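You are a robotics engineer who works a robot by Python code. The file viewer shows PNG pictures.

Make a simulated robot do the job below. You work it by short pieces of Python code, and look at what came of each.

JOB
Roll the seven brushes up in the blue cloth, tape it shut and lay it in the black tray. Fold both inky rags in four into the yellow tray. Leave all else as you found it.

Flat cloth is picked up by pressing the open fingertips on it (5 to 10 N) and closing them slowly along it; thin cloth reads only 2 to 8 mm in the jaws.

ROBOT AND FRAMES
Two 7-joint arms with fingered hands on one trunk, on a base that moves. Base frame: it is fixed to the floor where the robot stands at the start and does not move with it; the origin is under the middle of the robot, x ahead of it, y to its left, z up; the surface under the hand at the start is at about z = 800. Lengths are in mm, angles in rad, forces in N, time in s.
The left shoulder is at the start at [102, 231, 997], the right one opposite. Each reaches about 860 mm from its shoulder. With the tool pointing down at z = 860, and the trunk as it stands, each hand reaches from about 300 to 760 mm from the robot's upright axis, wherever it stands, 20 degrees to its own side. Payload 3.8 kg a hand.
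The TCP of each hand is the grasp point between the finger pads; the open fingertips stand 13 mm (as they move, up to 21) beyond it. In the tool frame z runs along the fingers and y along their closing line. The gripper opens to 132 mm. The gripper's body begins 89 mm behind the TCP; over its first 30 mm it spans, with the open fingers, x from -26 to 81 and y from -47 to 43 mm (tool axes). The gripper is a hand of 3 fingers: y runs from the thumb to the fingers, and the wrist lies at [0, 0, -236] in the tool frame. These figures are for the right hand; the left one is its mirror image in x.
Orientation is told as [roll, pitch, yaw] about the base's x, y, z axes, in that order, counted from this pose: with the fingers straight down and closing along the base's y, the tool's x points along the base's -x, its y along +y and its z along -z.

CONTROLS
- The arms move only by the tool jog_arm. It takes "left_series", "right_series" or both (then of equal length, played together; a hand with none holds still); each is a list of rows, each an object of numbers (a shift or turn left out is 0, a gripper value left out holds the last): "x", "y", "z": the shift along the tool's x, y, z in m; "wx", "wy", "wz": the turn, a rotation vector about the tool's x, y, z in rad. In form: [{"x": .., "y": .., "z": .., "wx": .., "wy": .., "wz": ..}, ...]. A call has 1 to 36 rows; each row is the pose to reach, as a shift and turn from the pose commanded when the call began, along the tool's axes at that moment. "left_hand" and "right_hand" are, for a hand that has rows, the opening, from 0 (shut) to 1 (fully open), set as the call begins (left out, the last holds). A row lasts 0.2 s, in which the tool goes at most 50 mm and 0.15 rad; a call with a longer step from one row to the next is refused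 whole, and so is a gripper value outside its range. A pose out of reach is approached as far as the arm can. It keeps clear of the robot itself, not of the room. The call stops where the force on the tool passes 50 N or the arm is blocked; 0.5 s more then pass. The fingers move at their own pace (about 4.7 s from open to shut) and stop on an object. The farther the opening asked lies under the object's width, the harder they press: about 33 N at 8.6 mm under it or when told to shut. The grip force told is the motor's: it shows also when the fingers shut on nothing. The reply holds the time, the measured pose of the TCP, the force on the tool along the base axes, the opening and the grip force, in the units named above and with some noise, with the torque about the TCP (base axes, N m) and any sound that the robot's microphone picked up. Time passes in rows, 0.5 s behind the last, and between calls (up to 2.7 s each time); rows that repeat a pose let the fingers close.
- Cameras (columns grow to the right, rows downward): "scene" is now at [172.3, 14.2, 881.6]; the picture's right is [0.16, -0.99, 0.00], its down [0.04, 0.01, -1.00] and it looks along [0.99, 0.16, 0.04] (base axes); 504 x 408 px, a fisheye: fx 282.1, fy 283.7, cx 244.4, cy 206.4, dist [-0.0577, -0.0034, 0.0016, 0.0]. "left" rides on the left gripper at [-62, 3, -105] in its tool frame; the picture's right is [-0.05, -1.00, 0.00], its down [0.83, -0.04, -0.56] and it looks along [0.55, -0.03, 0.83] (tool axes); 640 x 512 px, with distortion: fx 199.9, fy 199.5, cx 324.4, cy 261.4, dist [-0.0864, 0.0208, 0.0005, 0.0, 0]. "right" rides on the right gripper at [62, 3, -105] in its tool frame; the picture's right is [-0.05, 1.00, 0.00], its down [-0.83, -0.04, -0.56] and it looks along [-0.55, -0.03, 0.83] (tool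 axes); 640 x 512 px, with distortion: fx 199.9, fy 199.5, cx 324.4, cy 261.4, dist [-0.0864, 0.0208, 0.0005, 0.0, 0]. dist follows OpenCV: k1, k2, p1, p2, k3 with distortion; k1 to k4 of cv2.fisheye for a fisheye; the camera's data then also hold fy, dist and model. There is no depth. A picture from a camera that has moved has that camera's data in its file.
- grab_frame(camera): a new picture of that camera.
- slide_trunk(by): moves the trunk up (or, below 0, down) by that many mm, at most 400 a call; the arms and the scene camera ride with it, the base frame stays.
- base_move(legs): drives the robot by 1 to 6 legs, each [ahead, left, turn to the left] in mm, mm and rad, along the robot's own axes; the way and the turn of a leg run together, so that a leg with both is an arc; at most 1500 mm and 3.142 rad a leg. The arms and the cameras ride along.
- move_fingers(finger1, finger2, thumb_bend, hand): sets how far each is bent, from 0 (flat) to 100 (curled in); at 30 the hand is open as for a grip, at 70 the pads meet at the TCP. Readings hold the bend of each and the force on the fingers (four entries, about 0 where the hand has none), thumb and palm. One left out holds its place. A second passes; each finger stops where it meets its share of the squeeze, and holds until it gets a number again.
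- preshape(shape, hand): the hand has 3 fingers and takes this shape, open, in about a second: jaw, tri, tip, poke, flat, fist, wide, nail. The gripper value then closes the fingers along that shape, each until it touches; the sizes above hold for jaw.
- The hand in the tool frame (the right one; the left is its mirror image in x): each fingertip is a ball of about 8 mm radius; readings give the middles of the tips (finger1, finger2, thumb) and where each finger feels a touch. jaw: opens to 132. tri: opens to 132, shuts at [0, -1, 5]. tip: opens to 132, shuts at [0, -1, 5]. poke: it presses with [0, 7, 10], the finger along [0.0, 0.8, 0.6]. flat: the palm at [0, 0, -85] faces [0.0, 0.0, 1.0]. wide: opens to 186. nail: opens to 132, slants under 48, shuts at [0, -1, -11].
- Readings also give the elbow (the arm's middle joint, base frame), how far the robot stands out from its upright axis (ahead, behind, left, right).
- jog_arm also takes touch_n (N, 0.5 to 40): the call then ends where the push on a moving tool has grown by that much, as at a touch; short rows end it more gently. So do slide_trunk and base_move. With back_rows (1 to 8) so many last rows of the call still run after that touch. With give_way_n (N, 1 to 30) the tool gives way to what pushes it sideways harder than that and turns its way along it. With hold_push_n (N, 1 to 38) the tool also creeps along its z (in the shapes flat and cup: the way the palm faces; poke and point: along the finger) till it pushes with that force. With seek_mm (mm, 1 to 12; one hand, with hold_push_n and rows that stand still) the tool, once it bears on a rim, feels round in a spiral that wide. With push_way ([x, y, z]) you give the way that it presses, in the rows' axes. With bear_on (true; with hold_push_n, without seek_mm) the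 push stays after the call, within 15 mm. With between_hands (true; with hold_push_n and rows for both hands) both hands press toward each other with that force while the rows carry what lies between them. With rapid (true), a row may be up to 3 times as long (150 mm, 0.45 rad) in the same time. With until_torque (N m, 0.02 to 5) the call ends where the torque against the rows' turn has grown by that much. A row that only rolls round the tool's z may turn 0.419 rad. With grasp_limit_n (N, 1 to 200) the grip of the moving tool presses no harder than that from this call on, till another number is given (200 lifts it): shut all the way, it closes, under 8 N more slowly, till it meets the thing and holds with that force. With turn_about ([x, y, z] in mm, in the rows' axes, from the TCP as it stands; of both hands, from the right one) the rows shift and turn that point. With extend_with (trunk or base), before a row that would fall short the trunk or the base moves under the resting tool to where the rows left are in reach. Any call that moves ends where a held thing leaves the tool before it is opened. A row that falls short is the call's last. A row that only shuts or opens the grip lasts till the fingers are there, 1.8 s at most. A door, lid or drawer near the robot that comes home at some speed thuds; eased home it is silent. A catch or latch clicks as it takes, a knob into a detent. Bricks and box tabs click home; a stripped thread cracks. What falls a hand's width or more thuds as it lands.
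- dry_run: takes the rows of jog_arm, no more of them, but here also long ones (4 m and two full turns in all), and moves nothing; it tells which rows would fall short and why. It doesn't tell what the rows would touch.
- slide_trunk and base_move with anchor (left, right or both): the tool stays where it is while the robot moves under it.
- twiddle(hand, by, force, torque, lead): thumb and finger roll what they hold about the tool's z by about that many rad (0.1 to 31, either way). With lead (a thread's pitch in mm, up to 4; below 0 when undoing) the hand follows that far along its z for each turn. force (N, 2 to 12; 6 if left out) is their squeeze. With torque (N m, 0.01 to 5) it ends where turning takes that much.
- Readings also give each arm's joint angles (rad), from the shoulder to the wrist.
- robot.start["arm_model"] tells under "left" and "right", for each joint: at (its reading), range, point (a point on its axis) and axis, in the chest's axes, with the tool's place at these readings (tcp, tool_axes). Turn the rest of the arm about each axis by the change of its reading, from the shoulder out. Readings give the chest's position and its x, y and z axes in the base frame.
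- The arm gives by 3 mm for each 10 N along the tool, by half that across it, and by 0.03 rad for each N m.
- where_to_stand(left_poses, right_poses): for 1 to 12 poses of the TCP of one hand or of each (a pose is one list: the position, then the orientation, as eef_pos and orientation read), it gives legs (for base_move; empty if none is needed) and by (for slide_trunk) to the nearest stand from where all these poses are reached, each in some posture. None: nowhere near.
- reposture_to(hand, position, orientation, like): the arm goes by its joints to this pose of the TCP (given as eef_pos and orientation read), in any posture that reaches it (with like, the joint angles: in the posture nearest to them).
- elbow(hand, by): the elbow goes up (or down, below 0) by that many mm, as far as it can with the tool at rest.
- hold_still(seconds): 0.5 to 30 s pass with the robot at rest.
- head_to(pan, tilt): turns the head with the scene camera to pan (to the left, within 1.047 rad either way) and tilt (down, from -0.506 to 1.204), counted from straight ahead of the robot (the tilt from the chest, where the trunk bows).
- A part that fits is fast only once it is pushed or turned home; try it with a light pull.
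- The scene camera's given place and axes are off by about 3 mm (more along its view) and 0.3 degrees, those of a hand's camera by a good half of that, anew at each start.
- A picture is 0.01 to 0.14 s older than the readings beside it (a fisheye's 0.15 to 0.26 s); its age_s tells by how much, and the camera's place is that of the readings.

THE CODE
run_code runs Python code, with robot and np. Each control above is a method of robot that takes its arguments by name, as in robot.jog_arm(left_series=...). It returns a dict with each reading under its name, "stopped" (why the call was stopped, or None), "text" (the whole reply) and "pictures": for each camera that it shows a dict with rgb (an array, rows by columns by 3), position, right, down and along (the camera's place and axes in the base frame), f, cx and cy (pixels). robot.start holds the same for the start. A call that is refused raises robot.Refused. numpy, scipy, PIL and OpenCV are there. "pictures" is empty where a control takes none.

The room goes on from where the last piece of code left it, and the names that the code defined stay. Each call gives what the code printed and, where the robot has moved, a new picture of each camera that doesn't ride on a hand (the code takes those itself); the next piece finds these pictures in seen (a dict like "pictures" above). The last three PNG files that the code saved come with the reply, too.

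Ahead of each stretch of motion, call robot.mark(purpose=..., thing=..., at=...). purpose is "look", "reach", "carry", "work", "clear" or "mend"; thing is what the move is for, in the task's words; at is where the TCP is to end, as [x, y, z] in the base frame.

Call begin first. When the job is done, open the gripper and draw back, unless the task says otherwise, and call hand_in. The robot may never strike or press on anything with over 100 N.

Request:
begin()

```text
The code runs in /workdir/runs/start0.
time: 0.0
left_eef_pos: [528.1, 277.5, 1035.0]
left_orientation: [0.0, 0.005, -0.007]
left_ft_force: [0.0, 0.0, 0.0]
left_ft_torque: [0.0, 0.0, 0.0]
left_width: 131.8
left_finger_force: 0.1
left_shape: jaw
left_bend: [30.0, 30.0, 30.0]
left_finger forces: [0.1, 0.0, 0.0, 0.0, 0.0, 0.1]
left_fingertips: [[-11.7, 73.6, 5.1], [12.3, 73.9, 5.1], [0.3, -74.8, 3.8]]
left_joint angles: [2.822, 1.335, -1.751, 1.415, -1.058, 1.883, -0.913]
left_elbow: [293.0, 429.0, 1166.9]
right_eef_pos: [465.1, -162.6, 1092.0]
right_orientation: [0.0, -0.007, 0.002]
right_ft_force: [0.0, 0.0, 0.0]
right_ft_torque: [0.0, 0.0, 0.0]
right_width: 131.8
right_finger_force: 0.1
right_shape: jaw
right_bend: [30.0, 30.0, 30.0]
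right_finger forces: [0.1, 0.0, 0.0, 0.0, 0.1, 0.0]
right_fingertips: [[11.9, 74.0, 5.2], [-11.7, 73.8, 5.2], [0.3, -75.1, 4.3]]
right_joint angles: [2.796, 1.162, -1.408, 1.497, 2.176, -2.009, -0.499]
right_elbow: [317.9, -382.1, 1186.1]
trunk travel left (down, up): [-277.0, 205.0]
robot x, y, heading: [-2.9, -0.4, -0.002]
stands out: [620.0, 290.0, 510.0, 450.0]
chest position: [58.8, 0.1, 980.6]
chest axes: [[0.8307, 0.0, -0.5568], [0.0, 1.0, 0.0], [0.5568, 0.0, 0.8307]]
head pan, tilt: [0.159, -0.045]
at 0 s; pictures: scene
```

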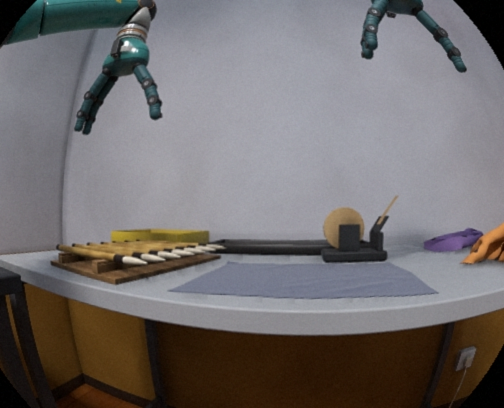

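```python
from PIL import Image
import cv2, json
print(robot.start.keys())
print(robot.start['arm_model'])
def save(p,name,s=2):
    im=Image.fromarray(p['rgb'])
    im=im.resize((im.width*s,im.height*s),Image.LANCZOS)
    im.save(name)
L0=robot.grab_frame(camera='left'); R0=robot.grab_frame(camera='right'); S0=robot.grab_frame(camera='scene')
print(L0['text'])
pl0=L0['pictures']['left']; pr0=R0['pictures']['right']; ps0=S0['pictures']['scene']
print({k:v for k,v in pl0.items() if k!='rgb'})
print({k:v for k,v in ps0.items() if k!='rgb'})
save(pl0,'l.png'); save(pr0,'r.png'); save(ps0,'s.png',3)
```

```text
dict_keys(['stopped', 'text', 'time', 'left_eef_pos', 'left_orientation', 'left_ft_force', 'left_ft_torque', 'left_width', 'left_finger_force', 'left_shape', 'left_bend', 'left_finger forces', 'left_fingertips', 'left_joint angles', 'left_elbow', 'right_eef_pos', 'right_orientation', 'right_ft_force', 'right_ft_torque', 'right_width', 'right_finger_force', 'right_shape', 'right_bend', 'right_finger forces', 'right_fingertips', 'right_joint angles', 'right_elbow', 'trunk travel left (down, up)', 'robot x, y, heading', 'stands out', 'chest position', 'chest axes', 'head pan, tilt', 'pictures', 'arm_model'])
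{'left': {'at': [2.82255, 1.33553, -1.74987, 1.41546, -1.05749, 1.88391, -0.91228], 'range': [[-1.15192, 2.96706], [-0.40143, 2.56563], [-2.56563, 2.56563], [0.03491, 2.51327], [-2.86234, 2.86234], [-2.00713, 2.00713], [-3.00197, 3.00197]], 'point': [[20.0, 173.9, 0.0], [26.4, 231.2, 38.0], [41.9, 296.8, 107.3], [90.8, 429.2, 285.9], [136.8, 396.3, 368.0], [228.7, 277.5, 503.7], [259.0, 277.5, 457.8]], 'axis': [[0.0, -0.9553, -0.2955], [-0.9495, -0.0927, 0.2996], [-0.16, -0.6786, -0.7169], [0.8863, 0.221, -0.407], [-0.4541, 0.5871, -0.6701], [0.5144, 0.7869, 0.3409], [-0.5522, -0.0002, 0.8337]], 'slides': [False, False, False, False, False, False, False], 'tcp': [359.2, 277.6, 306.6], 'tool_axes': [[-0.8337, 0.0065, -0.5522], [0.0053, 1.0, 0.0037], [0.5522, 0.0002, -0.8337]]}, 'right': {'at': [2.79549, 1.16187, -1.40813, 1.49749, 2.1766, -2.00852, -0.49847], 'range': [[-1.15192, 2.96706], [-0.40143, 2.56563], [-2.56563, 2.56563], [0.03491, 2.51327], [-2.86234, 2.86234], [-2.00713, 2.00713], [-3.00197, 3.00197]], 'point': [[20.0, -173.9, 0.0], [26.9, -231.2, 37.8], [48.3, -283.8, 116.1], [101.1, -381.9, 314.6], [118.7, -323.9, 393.9], [142.5, -162.8, 514.0], [173.4, -162.8, 468.5]], 'axis': [[0.0, -0.9553, 0.2955], [0.9407, -0.1003, -0.3241], [0.2209, -0.5442, 0.8094], [-0.97, -0.0359, 0.2405], [0.1177, 0.7961, 0.5936], [0.7273, -0.4762, 0.4943], [0.5625, 0.0008, -0.8268]], 'slides': [False, False, False, False, False, False, False], 'tcp': [275.4, -162.6, 318.6], 'tool_axes': [[-0.8268, -0.0021, -0.5625], [-0.0022, 1.0, -0.0005], [0.5625, 0.0008, -0.8268]]}}
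taken
{'position': array([ 590.3,  280.4, 1139.9]), 'right': array([ 4.61e-02, -9.99e-01, -3.00e-04]), 'down': array([-0.8281, -0.0384,  0.5593]), 'along': array([-0.5587, -0.0255, -0.829 ]), 'f': 199.9, 'cx': 324.4, 'cy': 261.4, 'fy': 199.5, 'dist': array([-0.0864,  0.0208,  0.0005,  0.    ,  0.    ]), 'model': 'radial', 'age_s': 0.039}
{'position': array([172.3,  14.2, 881.6]), 'right': array([ 0.1589, -0.9873,  0.    ]), 'down': array([ 0.0444,  0.0071, -0.999 ]), 'along': array([0.9863, 0.1587, 0.045 ]), 'f': 282.1, 'cx': 244.4, 'cy': 206.4, 'fy': 283.7, 'dist': array([-0.0577, -0.0034,  0.0016,  0.    ]), 'model': 'fisheye', 'age_s': 0.188}
at 0 s; pictures: l.png, r.png, s.png
```

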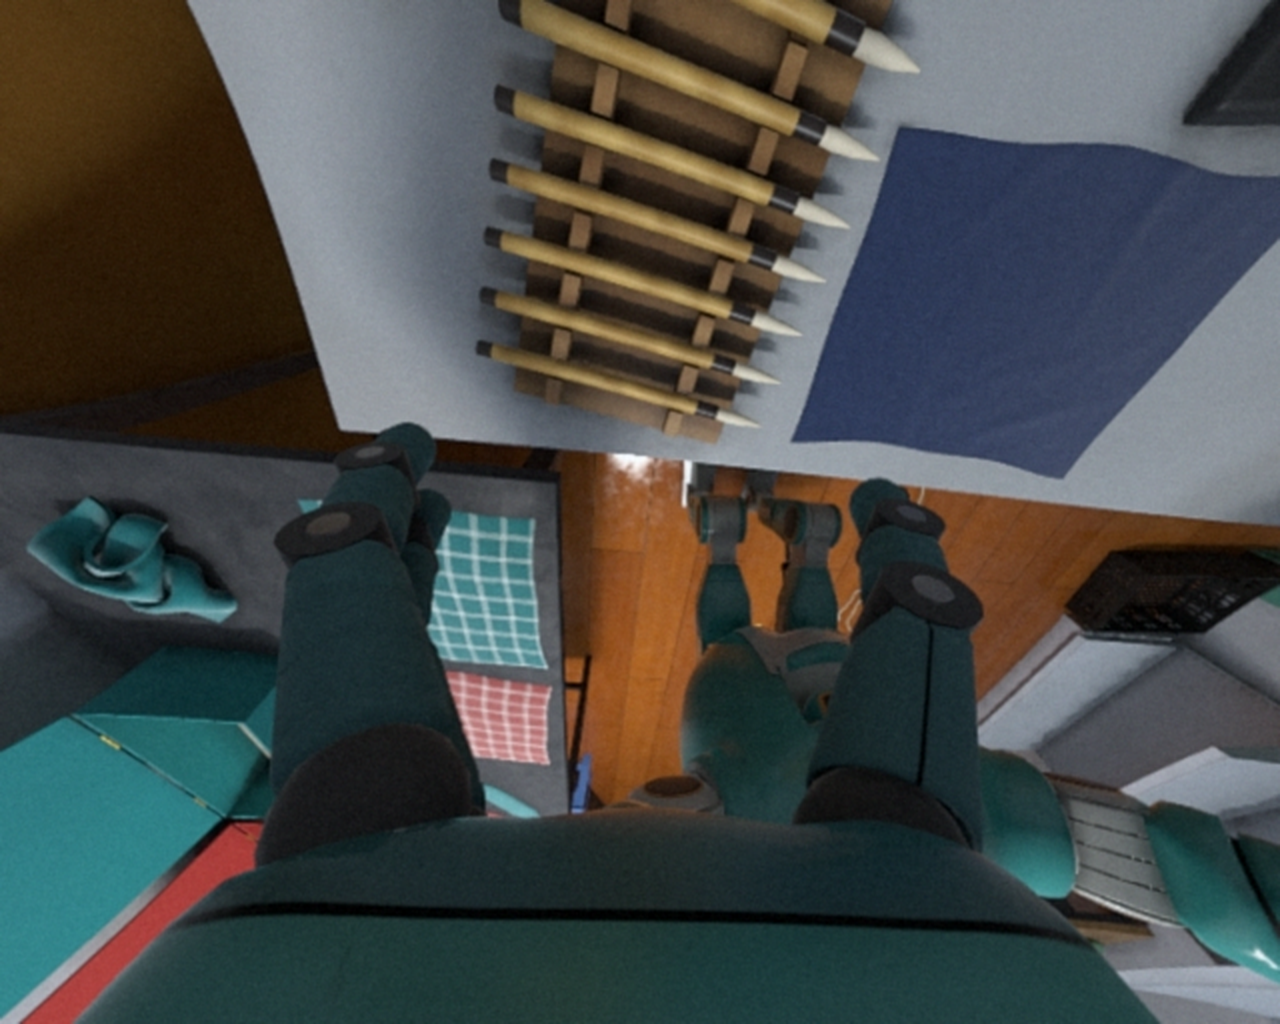

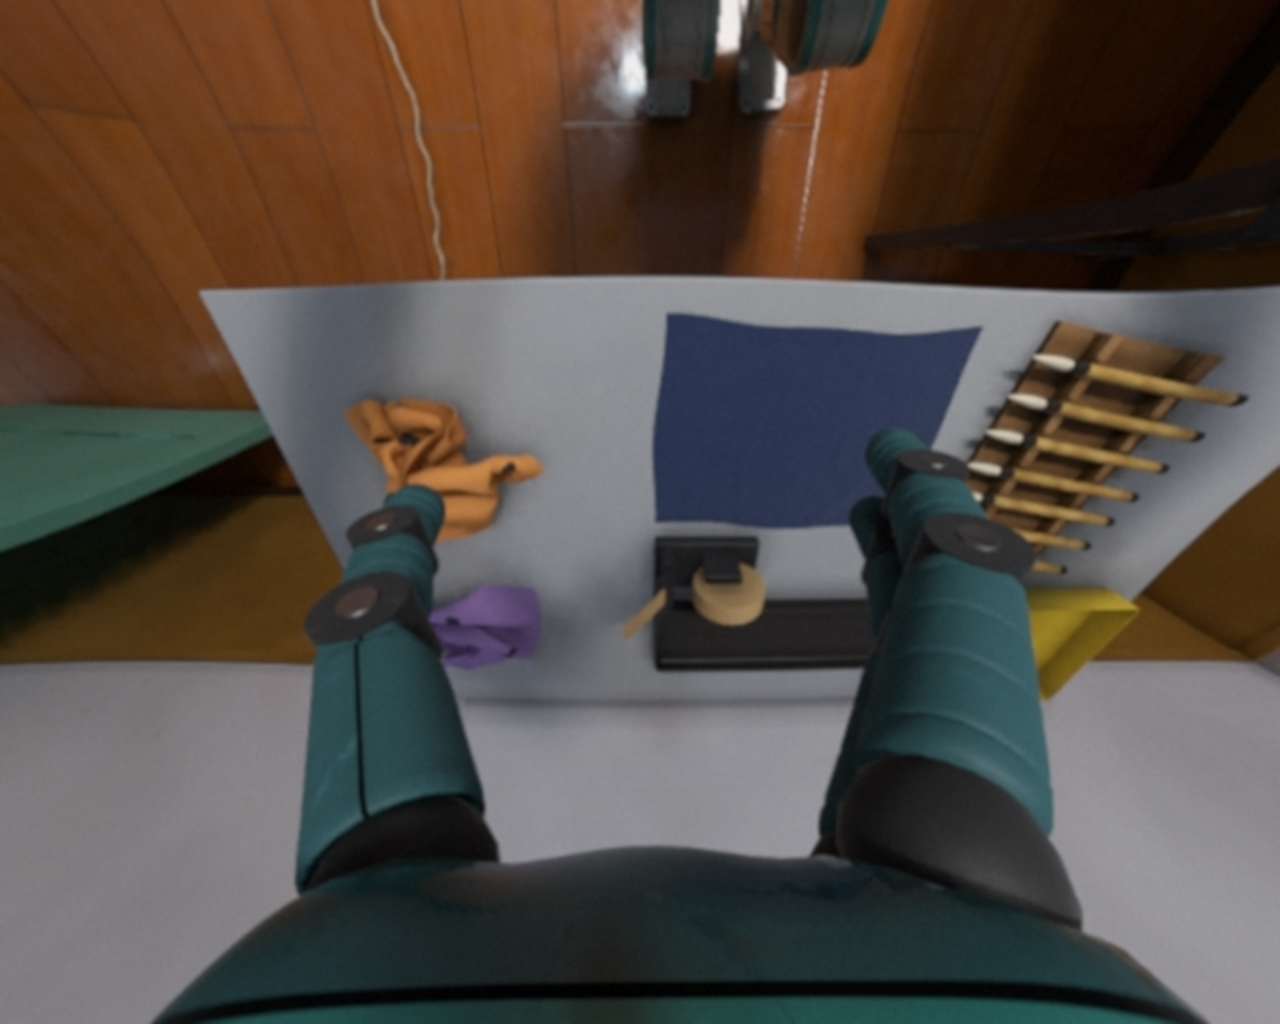

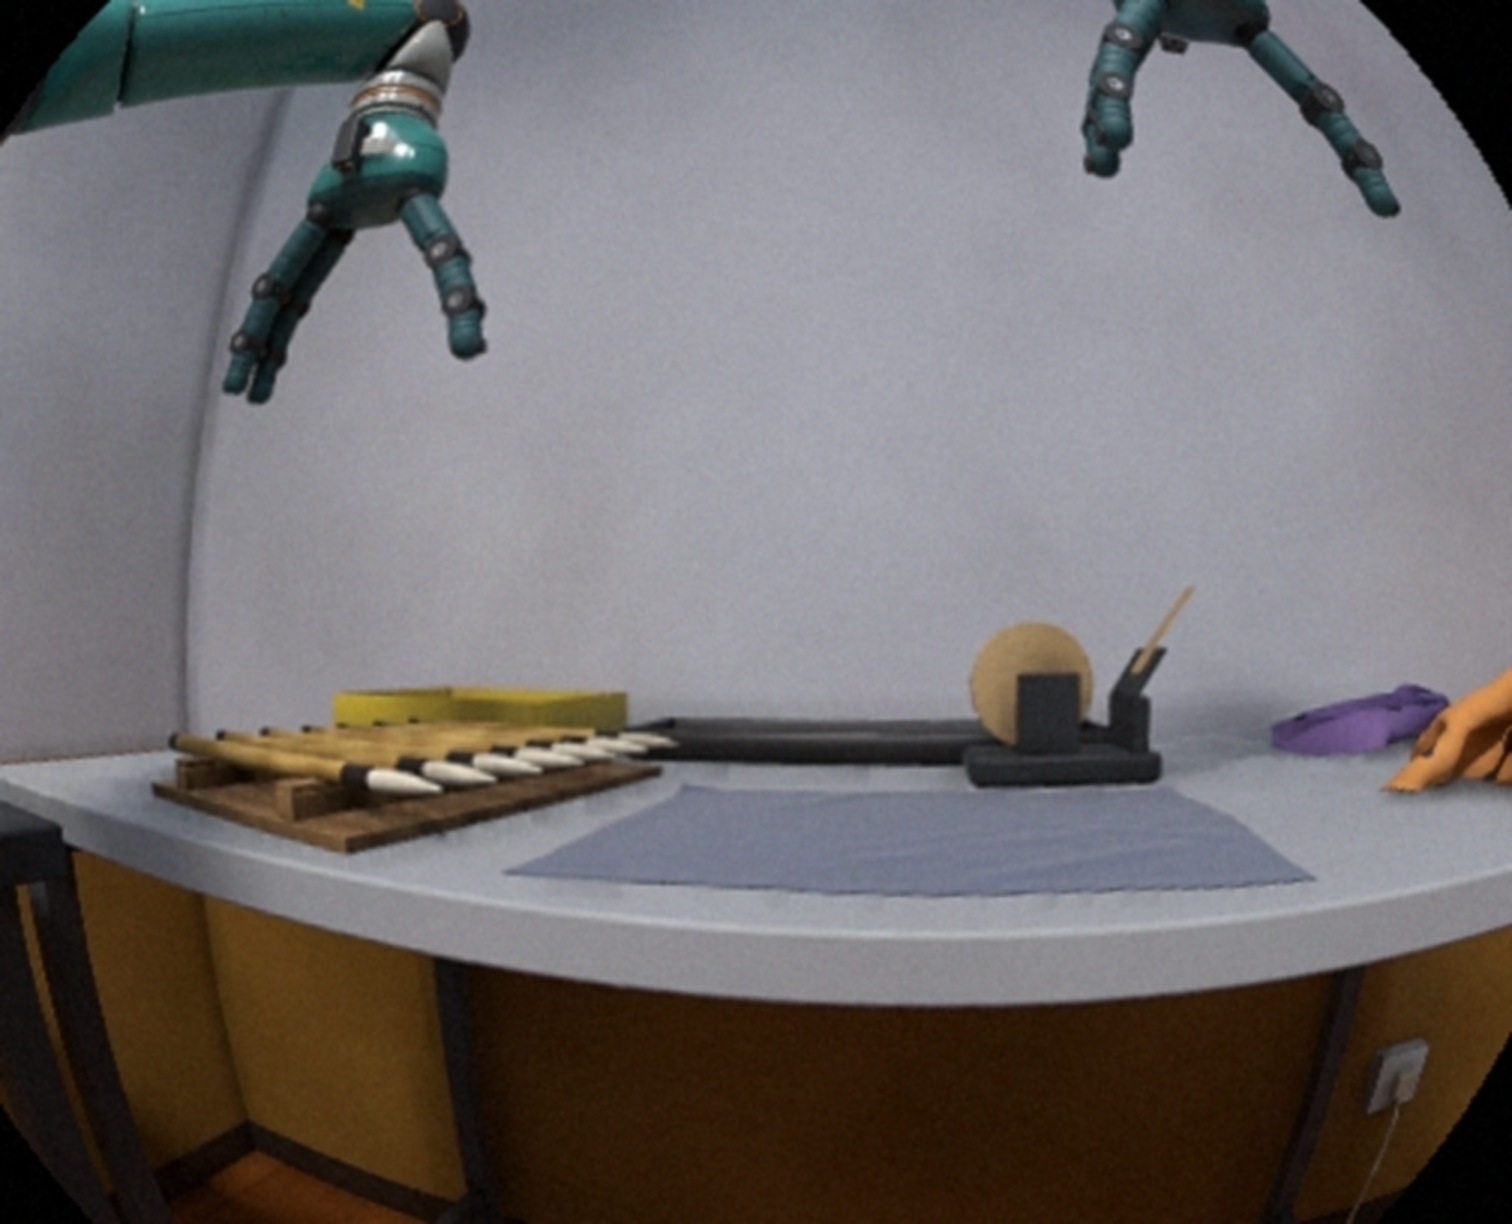

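```python
from scipy.spatial.transform import Rotation as Rot
from PIL import ImageDraw
def proj(p,P):
    P=np.atleast_2d(np.asarray(P,float)); d=P-p['position']
    x=d@p['right']; y=d@p['down']; z=d@p['along']
    k=p['dist']
    if p['model']=='fisheye':
        r=np.hypot(x,y); th=np.arctan2(r,z)
        td=th*(1+k[0]*th**2+k[1]*th**4+k[2]*th**6+k[3]*th**8)
        s=td/np.maximum(r,1e-9)
        u=p['f']*x*s+p['cx']; v=p['fy']*y*s+p['cy']
        bad=th>1.4
    else:
        zz=np.maximum(z,1e-6); a=x/zz; b=y/zz; r2=a*a+b*b
        g=1+k[0]*r2+k[1]*r2**2+k[4]*r2**3
        u=p['f']*(a*g+2*k[2]*a*b+k[3]*(r2+2*a*a))+p['cx']; v=p['fy']*(b*g+k[2]*(r2+2*b*b)+2*k[3]*a*b)+p['cy']
        bad=(z<=0)|(r2>9)
    u[bad]=-1e4; v[bad]=-1e4
    return np.stack([u,v],1)
def ray(p,u,v):
    K=np.array([[p['f'],0,p['cx']],[0,p['fy'],p['cy']],[0,0,1]])
    a=(u-p['cx'])/p['f']; b=(v-p['cy'])/p['fy']; k=p['dist']
    if p['model']=='fisheye':
        td=np.hypot(a,b); th=td
        for i in range(30): th=td/(1+k[0]*th**2+k[1]*th**4+k[2]*th**6+k[3]*th**8)
        d=np.array([np.sin(th)*a/max(td,1e-9),np.sin(th)*b/max(td,1e-9),np.cos(th)])
    else:
        from scipy.optimize import fsolve
        def F(q):
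            x,y=q; r2=x*x+y*y; g=1+k[0]*r2+k[1]*r2**2+k[4]*r2**3
            return [x*g+2*k[2]*x*y+k[3]*(r2+2*x*x)-a, y*g+k[2]*(r2+2*y*y)+2*k[3]*x*y-b]
        x,y=fsolve(F,[a,b]); d=np.array([x,y,1.])
    d=d[0]*p['right']+d[1]*p['down']+d[2]*p['along']
    return d/np.linalg.norm(d)
def hit(p,u,v,z=800):
    d=ray(p,u,v); t=(z-p['position'][2])/d[2]; return p['position']+t*d
def tri(obs):
    A=np.zeros((3,3)); b=np.zeros(3)
    for p,u,v in obs:
        d=ray(p,u,v); M=np.eye(3)-np.outer(d,d); A+=M; b+=M@p['position']
    X=np.linalg.solve(A,b)
    err=[np.linalg.norm(np.cross(X-p['position'],ray(p,u,v))) for p,u,v in obs]
    return X,np.round(err,1)
def ortho(p,x0,x1,y0,y1,z=800,s=1.0,name=None,grid=50,gain=1.0):
    # picture: up = +x, left = +y
    xs=np.arange(x1,x0,-1/s); ys=np.arange(y1,y0,-1/s)
    X,Y=np.meshgrid(xs,ys,indexing='ij')
    uv=proj(p,np.stack([X.ravel(),Y.ravel(),np.full(X.size,z)],1)).astype(np.float32)
    im=cv2.remap(p['rgb'],uv[:,0].reshape(X.shape),uv[:,1].reshape(X.shape),cv2.INTER_CUBIC)
    if gain!=1: im=np.clip(255*(im/255.)**(1/gain),0,255).astype(np.uint8)
    if name:
        I=Image.fromarray(im).convert('RGBA'); O=Image.new('RGBA',I.size,(0,0,0,0)); D=ImageDraw.Draw(O)
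        if grid:
            for x in range(int(np.ceil(x0/grid))*grid,int(x1)+1,grid):
                r=(x1-x)*s; D.line([(0,r),(I.width,r)],fill=(255,255,0,70)); D.text((2,r+1),str(x),fill=(255,0,0,255))
            for y in range(int(np.ceil(y0/grid))*grid,int(y1)+1,grid):
                c=(y1-y)*s; D.line([(c,0),(c,I.height)],fill=(255,255,0,70)); D.text((c+2,2),str(y),fill=(255,0,0,255))
        Image.alpha_composite(I,O).convert('RGB').save(name)
    return im
def crop(p,u0,u1,v0,v1,s,name,gain=1.0,grid=10):
    a=p['rgb'][v0:v1,u0:u1]
    if gain!=1: a=np.clip(255*(a/255.)**(1/gain),0,255).astype(np.uint8)
    I=Image.fromarray(a).resize(((u1-u0)*s,(v1-v0)*s),Image.BICUBIC); D=ImageDraw.Draw(I)
    for u in range(int(np.ceil(u0/grid))*grid,u1,grid):
        c=(u-u0+.5)*s; D.line([(c,0),(c,6)],fill=(255,0,0)); D.text((c+2,6),str(u),fill=(255,0,0))
    for v in range(int(np.ceil(v0/grid))*grid,v1,grid):
        r=(v-v0+.5)*s; D.line([(0,r),(6,r)],fill=(255,0,0)); D.text((8,r-4),str(v),fill=(255,0,0))
    I.save(name)
ortho(pr0,280,1000,-700,700,800,1.1,'or.png')
ortho(pl0,280,750,-250,600,800,1.6,'ol.png')
crop(ps0,300,420,185,275,10,'c.png',1.3)
```

```text
at 0 s; pictures: or.png, ol.png, c.png
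```

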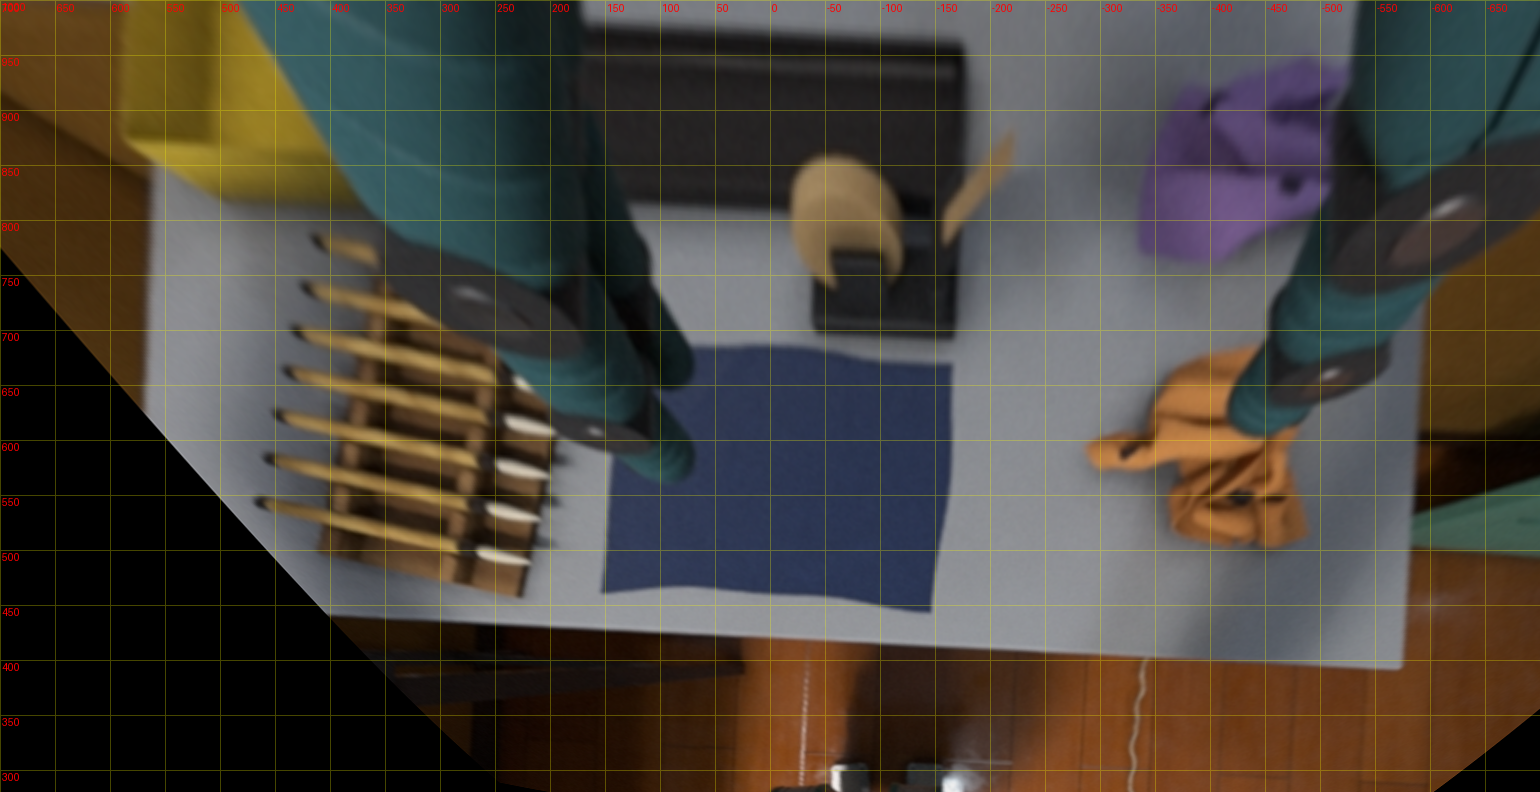

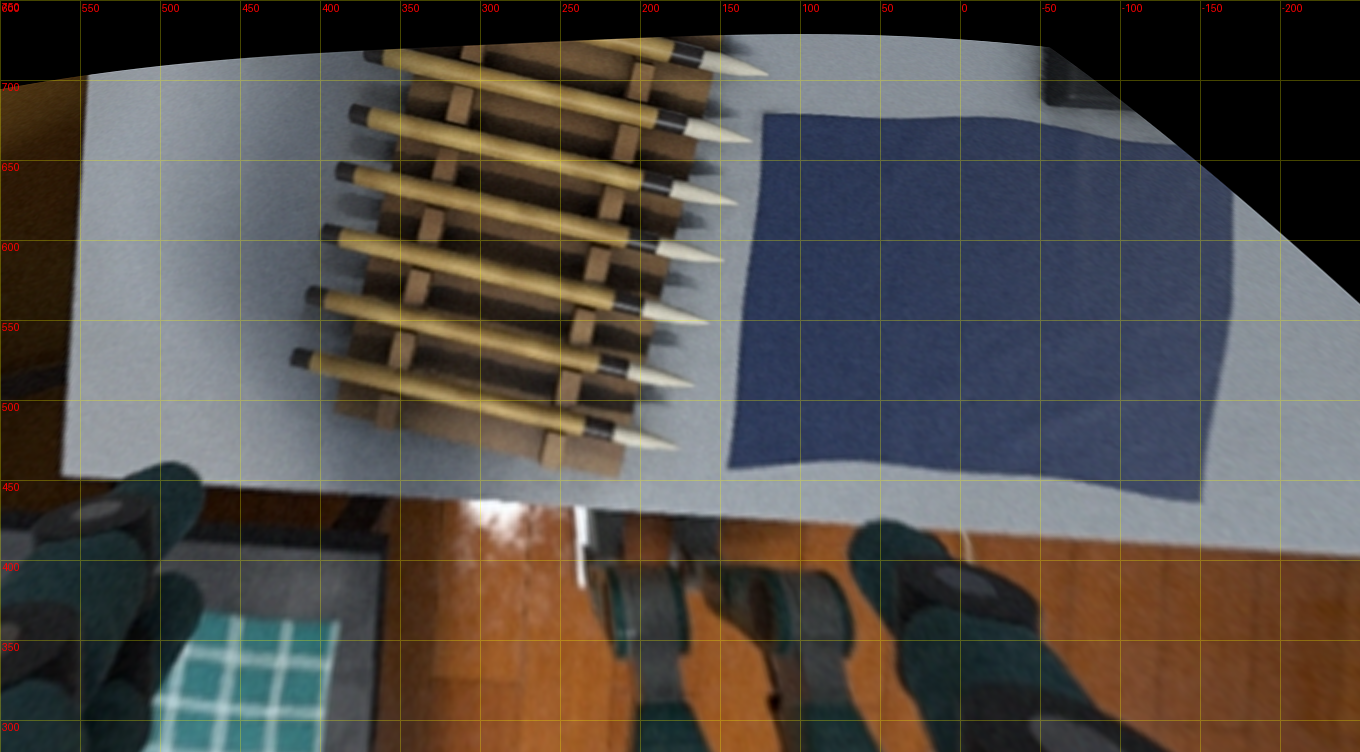

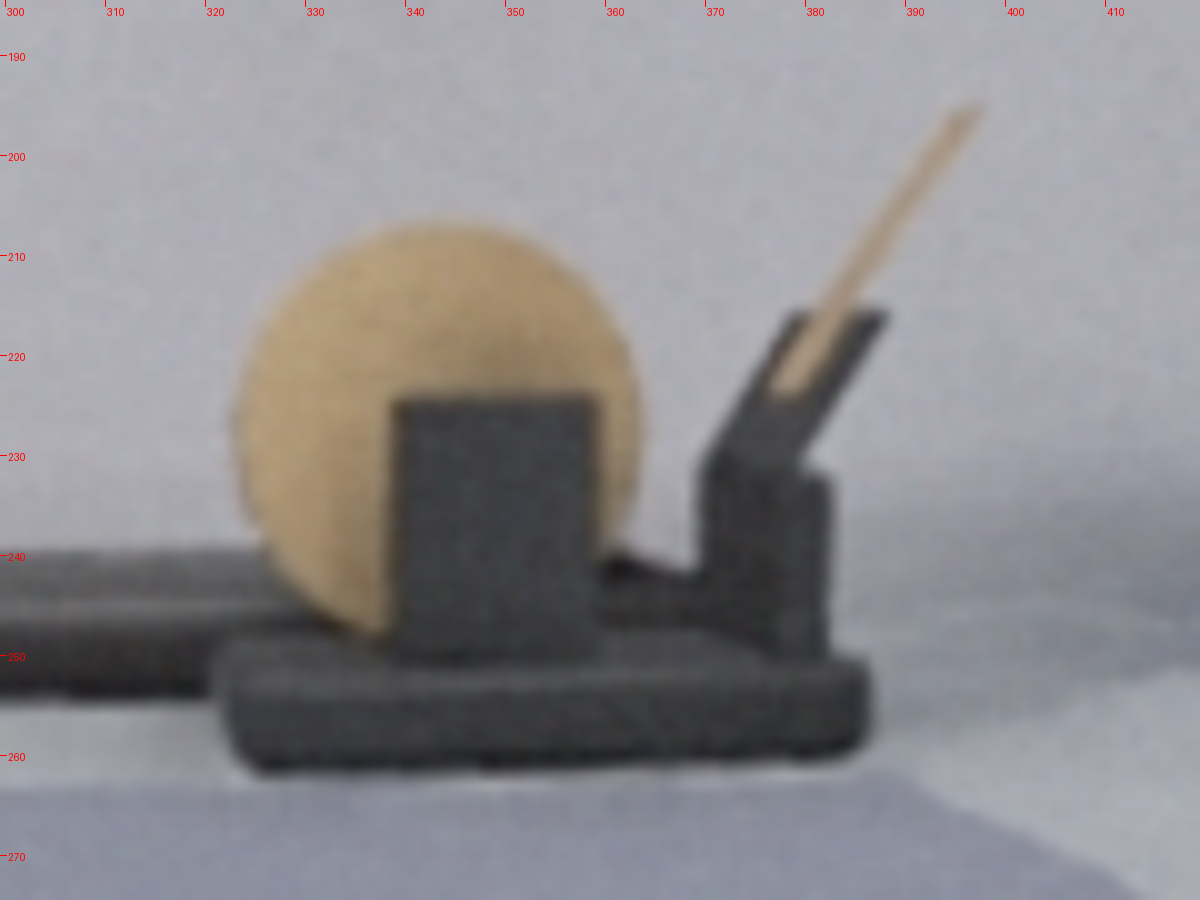

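```python
# cloth corners
print('near-left',tri([(pl0,792/2-.5,441/2-.5),(pr0,983/2-.5,327/2-.5),(ps0,503/3-.5,873/3-.5)]))
print('near-right',tri([(pl0,1063/2-.5,478/2-.5),(pr0,668/2-.5,313/2-.5),(ps0,1316/3-.5,879/3-.5)]))
print('far-left',tri([(pl0,899/2-.5,127/2-.5),(ps0,683/3-.5,786/3-.5)]))
print('far-right',tri([(pr0,656/2-.5,521/2-.5),(ps0,1170/3-.5,787/3-.5)]))
print('brush1 tip',tri([(pl0,762/2-.5,426/2-.5),(pr0,1033/2-.5,358/2-.5),(ps0,443/3-.5,790/3-.5)]))
print('brush1 end',tri([(pl0,477/2-.5,347/2-.5),(pr0,1246/2-.5,399/2-.5),(ps0,172/3-.5,740/3-.5)]))
print('tape top',tri([(pr0,625/2-.5,632/2-.5),(ps0,396.3,195)]))
print('tape bot',tri([(pr0,665/2-.5,595/2-.5),(ps0,377.8,224)]))
for P in ([[880,30,830,0,0,0]],[[900,380,850,0,0,0]]):
    print(robot.where_to_stand(left_poses=P))
print(robot.where_to_stand(right_poses=[[850,-420,815,0,0,0]]))
crop(pr0,300,400,255,345,11,'c.png',1.4)
crop(pr0,160,290,185,345,7,'c2.png',1.3)
crop(pl0,230,470,0,230,5,'c3.png',1.2)
```

```text
near-left (array([459.5728855 , 148.78267128, 802.76171717]), array([2.8, 2.9, 2.9]))
near-right (array([ 438.93349828, -149.08096283,  800.89629406]), array([0.9, 5.6, 5.4]))
far-left (array([677.42002627, 126.51257073, 804.21322272]), array([1.3, 1.3]))
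far-right (array([ 662.9312089 , -169.34737551,  803.10444617]), array([5., 5.]))
brush1 tip (array([482.10814129, 186.66833007, 829.45670511]), array([2.4, 3.1, 3.1]))
brush1 end (array([529.9271143 , 411.43677904, 830.11946278]), array([6.2, 4.5, 4.2]))
tape top (array([ 712.1751857 , -203.44636755,  927.83235006]), array([4.3, 4.3]))
tape bot (array([ 718.13350451, -161.99331195,  871.15209187]), array([4.5, 4.5]))
{'stopped': None, 'text': 'legs: [[225.0, -150.0, 0.0], [0.0, 0.0, -0.262]]\nby: 0.0', 'legs': [[225.0, -150.0, 0.0], [0.0, 0.0, -0.262]], 'by': 0.0, 'pictures': {}}
{'stopped': None, 'text': 'legs: [[300.0, 0.0, 0.0], [0.0, 0.0, -0.262]]\nby: 100.0', 'legs': [[300.0, 0.0, 0.0], [0.0, 0.0, -0.262]], 'by': 100.0, 'pictures': {}}
{'stopped': None, 'text': 'legs: [[225.0, -75.0, 0.0], [0.0, 0.0, 0.262]]\nby: 0.0', 'legs': [[225.0, -75.0, 0.0], [0.0, 0.0, 0.262]], 'by': 0.0, 'pictures': {}}
at 0 s; pictures: scene, c.png, c2.png, c3.png
```

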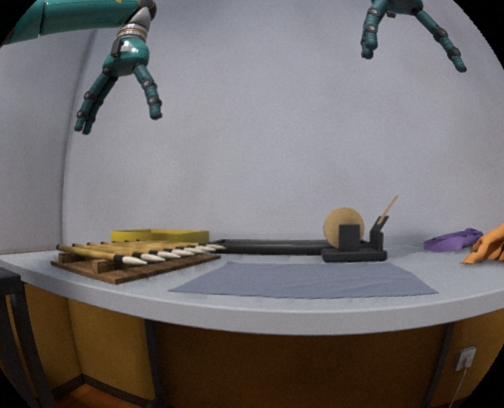

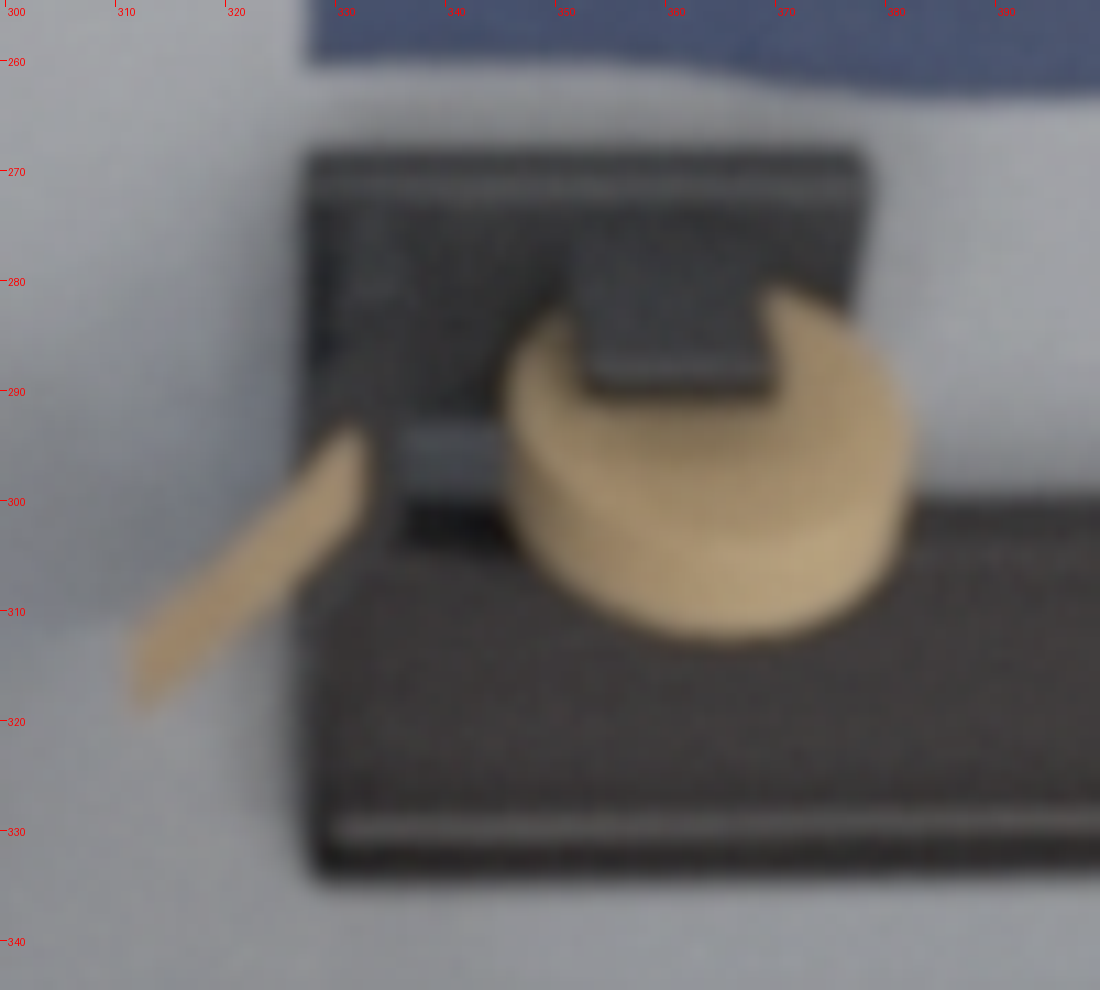

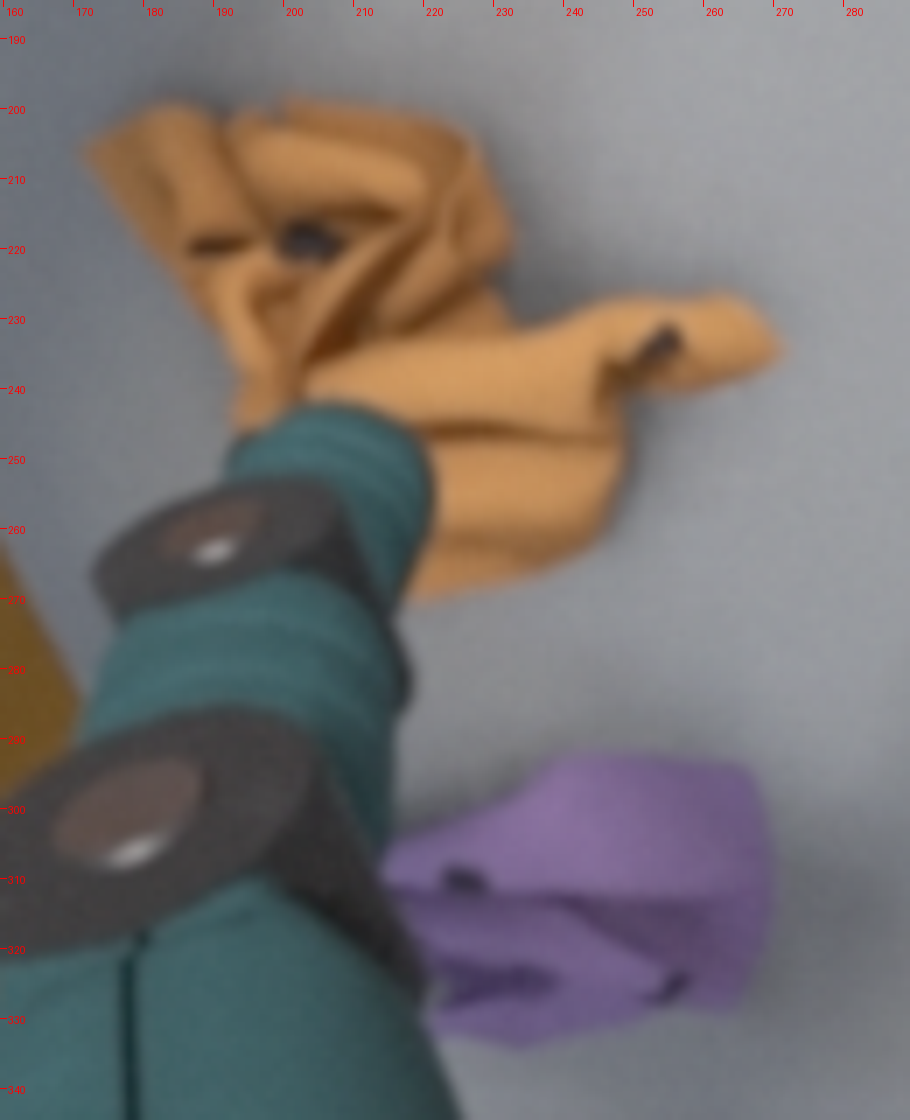

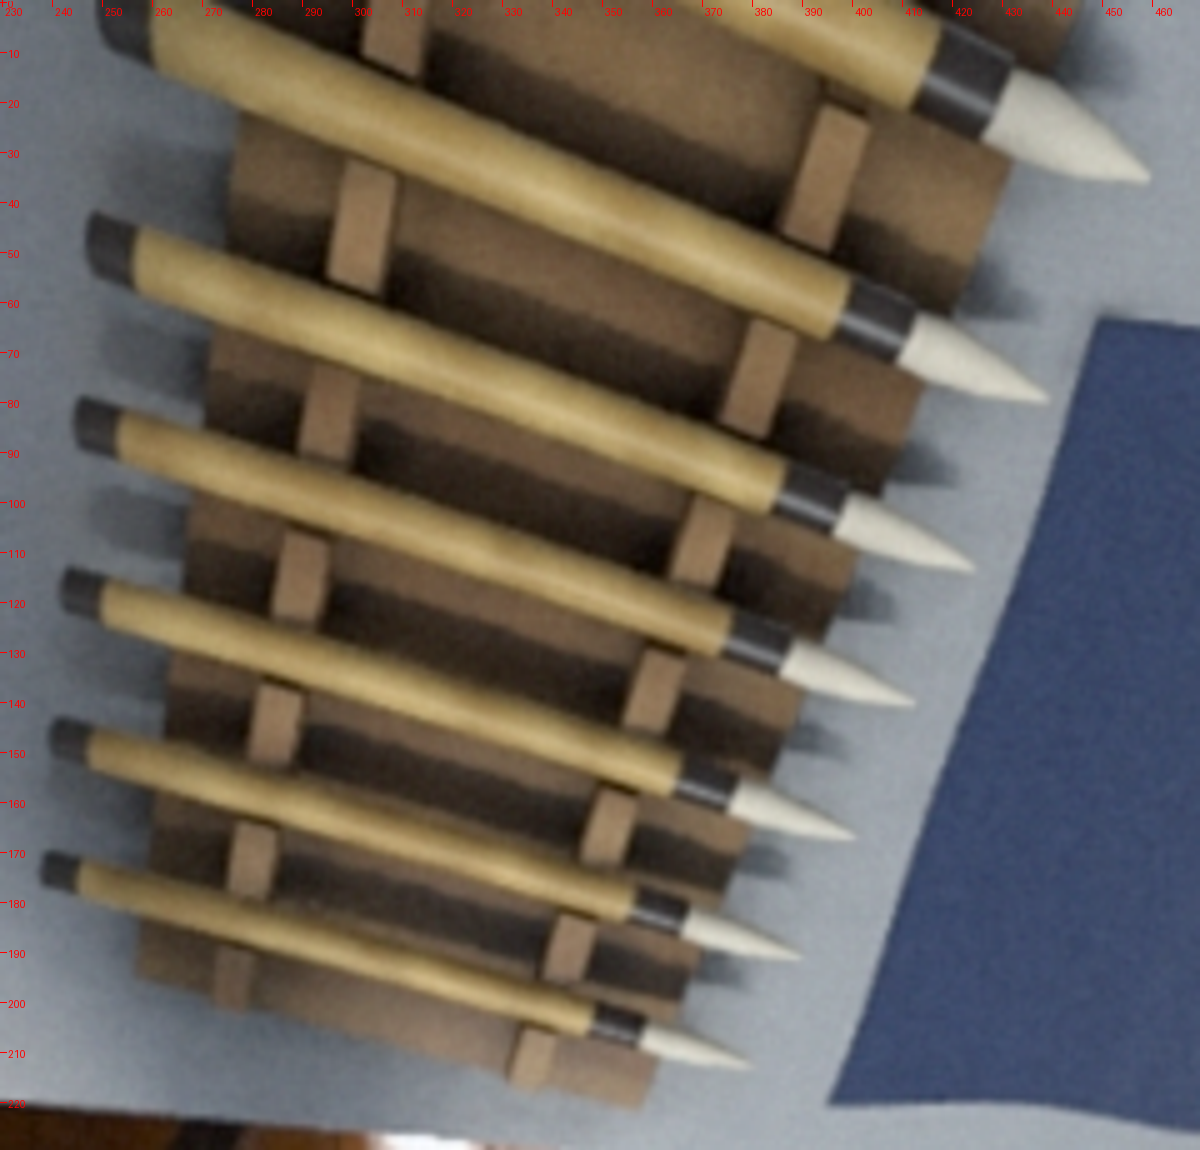

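```python
ST={}
def upd(r):
    for k,v in r.items():
        if k not in('pictures','text'): ST[k]=v
    return r
upd(robot.start)
robot.mark(purpose='look',thing='the table with brushes, blue cloth, trays and rags',at=[528,277,1035])
r=upd(robot.slide_trunk(by=195,anchor='both')); print(r['text'])
```

```text
time: 4.2
left_eef_pos: [528.2, 277.2, 1034.4]
left_orientation: [-0.001, 0.007, -0.004]
left_ft_force: [-0.1, -0.2, 0.2]
left_ft_torque: [0.03, -0.02, 0.0]
left_width: 131.8
left_finger_force: 0.0
left_shape: jaw
left_bend: [30.0, 30.0, 30.0]
left_finger forces: [0.0, 0.0, 0.0, 0.0, 0.0, 0.0]
left_fingertips: [[-11.7, 73.6, 5.1], [12.3, 73.9, 5.1], [0.3, -74.8, 3.8]]
left_joint angles: [2.094, 1.136, -1.957, 1.449, -1.065, 1.332, -1.009]
left_elbow: [269.1, 413.2, 1328.9]
right_eef_pos: [465.2, -162.7, 1091.1]
right_orientation: [0.0, -0.007, 0.004]
right_ft_force: [0.1, 0.0, 0.0]
right_ft_torque: [-0.01, 0.02, 0.0]
right_width: 131.8
right_finger_force: 0.0
right_shape: jaw
right_bend: [30.0, 30.0, 30.0]
right_finger forces: [0.0, 0.0, 0.0, 0.0, 0.0, 0.1]
right_fingertips: [[11.9, 74.0, 5.2], [-11.7, 73.8, 5.2], [0.3, -75.1, 4.3]]
right_joint angles: [2.117, 1.086, -1.656, 1.696, 2.025, -1.473, -0.597]
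right_elbow: [275.1, -393.9, 1341.8]
trunk travel left (down, up): [-472.0, 10.0]
robot x, y, heading: [-2.9, -0.4, -0.002]
stands out: [620.0, 280.0, 500.0, 470.0]
chest position: [-8.5, 0.0, 1175.9]
chest axes: [[0.9855, 0.0, -0.1694], [0.0, 1.0, 0.0], [0.1694, 0.0, 0.9855]]
head pan, tilt: [0.159, 0.0]
at 4 s; pictures: scene
```

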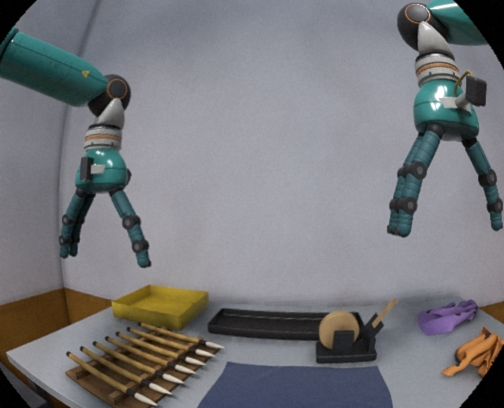

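```python
ps1=seen['scene']; print({k:v for k,v in ps1.items() if k!='rgb'})
AM=robot.start['arm_model']
R0m=np.diag([-1.,1,-1])
def Rof(o): return Rot.from_euler('xyz',o).as_matrix()@R0m
def oof(R): return Rot.from_matrix(R@R0m.T).as_euler('xyz')
def rotv(v): return Rot.from_rotvec(v).as_matrix()
def fk_chest(h,q,full=False):
    m=AM[h]; R=np.eye(3); t=np.zeros(3); pts=[]; axs=[]
    for i in range(7):
        a=np.array(m['axis'][i]); a=a/np.linalg.norm(a); p=np.array(m['point'][i])
        pts.append(R@p+t); axs.append(R@a)
        th=q[i]-m['at'][i]; K=np.array([[0,-a[2],a[1]],[a[2],0,-a[0]],[-a[1],a[0],0]])
        Ri=np.eye(3)+np.sin(th)*K+(1-np.cos(th))*K@K
        t=R@(p-Ri@p)+t; R=R@Ri
    P=R@np.array(m['tcp'])+t; T=R@np.array(m['tool_axes']).T
    return (P,T,np.array(pts),np.array(axs)) if full else (P,T)
def chest(): return np.array(ST['chest position']),np.array(ST['chest axes']).T
def fk(h,q,ch=None):
    c,C=ch or chest(); P,T,pts,axs=fk_chest(h,q,True); return c+C@P,C@T,c+pts@C.T,axs@C.T
for h in('left','right'):
    P,T,pts,_=fk(h,ST[h+'_joint angles']); print(P,oof(T),pts.round())
def ik(h,P,R,q0,ch=None,it=80,mg=0.03):
    rg=np.array(AM[h]['range']); q=np.array(q0,float); mid=rg.mean(1); half=(rg[:,1]-rg[:,0])/2
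    for i in range(it):
        p,T,pts,axs=fk(h,q,ch)
        e=np.r_[(P-p)/300,Rot.from_matrix(R@T.T).as_rotvec()]
        J=np.vstack([np.cross(axs,p-pts).T/300,axs.T])
        u=(q-mid)/half
        w=1/(1+ (np.abs(u)**8)*20)
        JW=J*w; G=np.linalg.solve(JW@J.T+1e-4*np.eye(6),np.eye(6)); Jp=JW.T@G
        dq=Jp@e
        if i<it-15: dq+=(np.eye(7)-Jp@J)@(-0.08*u**5)
        n=np.abs(dq).max()
        if n>0.25: dq*=0.25/n
        q=np.clip(q+dq,rg[:,0]+mg,rg[:,1]-mg)
    p,T,pts,axs=fk(h,q,ch)
    return q,np.linalg.norm(P-p),np.linalg.norm(Rot.from_matrix(R@T.T).as_rotvec()),pts[3]
ortho(ps1,400,1100,-650,650,802,1.15,'os.png')
save(ps1,'s.png',3)
```

```text
{'position': array([ 196.9,   14.4, 1103.2]), 'right': array([ 0.1589, -0.9873,  0.    ]), 'down': array([ 5.e-04,  1.e-04, -1.e+00]), 'along': array([9.873e-01, 1.589e-01, 5.000e-04]), 'f': 282.1, 'cx': 244.4, 'cy': 206.4, 'fy': 283.7, 'dist': array([-0.0577, -0.0034,  0.0016,  0.    ]), 'model': 'fisheye', 'age_s': 0.164}
[ 528.26686152  278.02782694 1034.32281758] [-0.00048534  0.00782549 -0.00267669] [[  11.  174. 1173.]
 [  34.  234. 1198.]
 [  98.  293. 1240.]
 [ 270.  413. 1329.]
 [ 364.  383. 1320.]
 [ 530.  278. 1271.]
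 [ 530.  278. 1216.]]
[ 465.20948337 -162.70694695 1091.17056524] [ 0.00014317 -0.0058572   0.00203501] [[  11. -174. 1173.]
 [  33. -234. 1199.]
 [ 100. -289. 1242.]
 [ 275. -394. 1343.]
 [ 351. -330. 1347.]
 [ 464. -163. 1327.]
 [ 464. -163. 1272.]]
at 4 s; pictures: os.png, s.png
```

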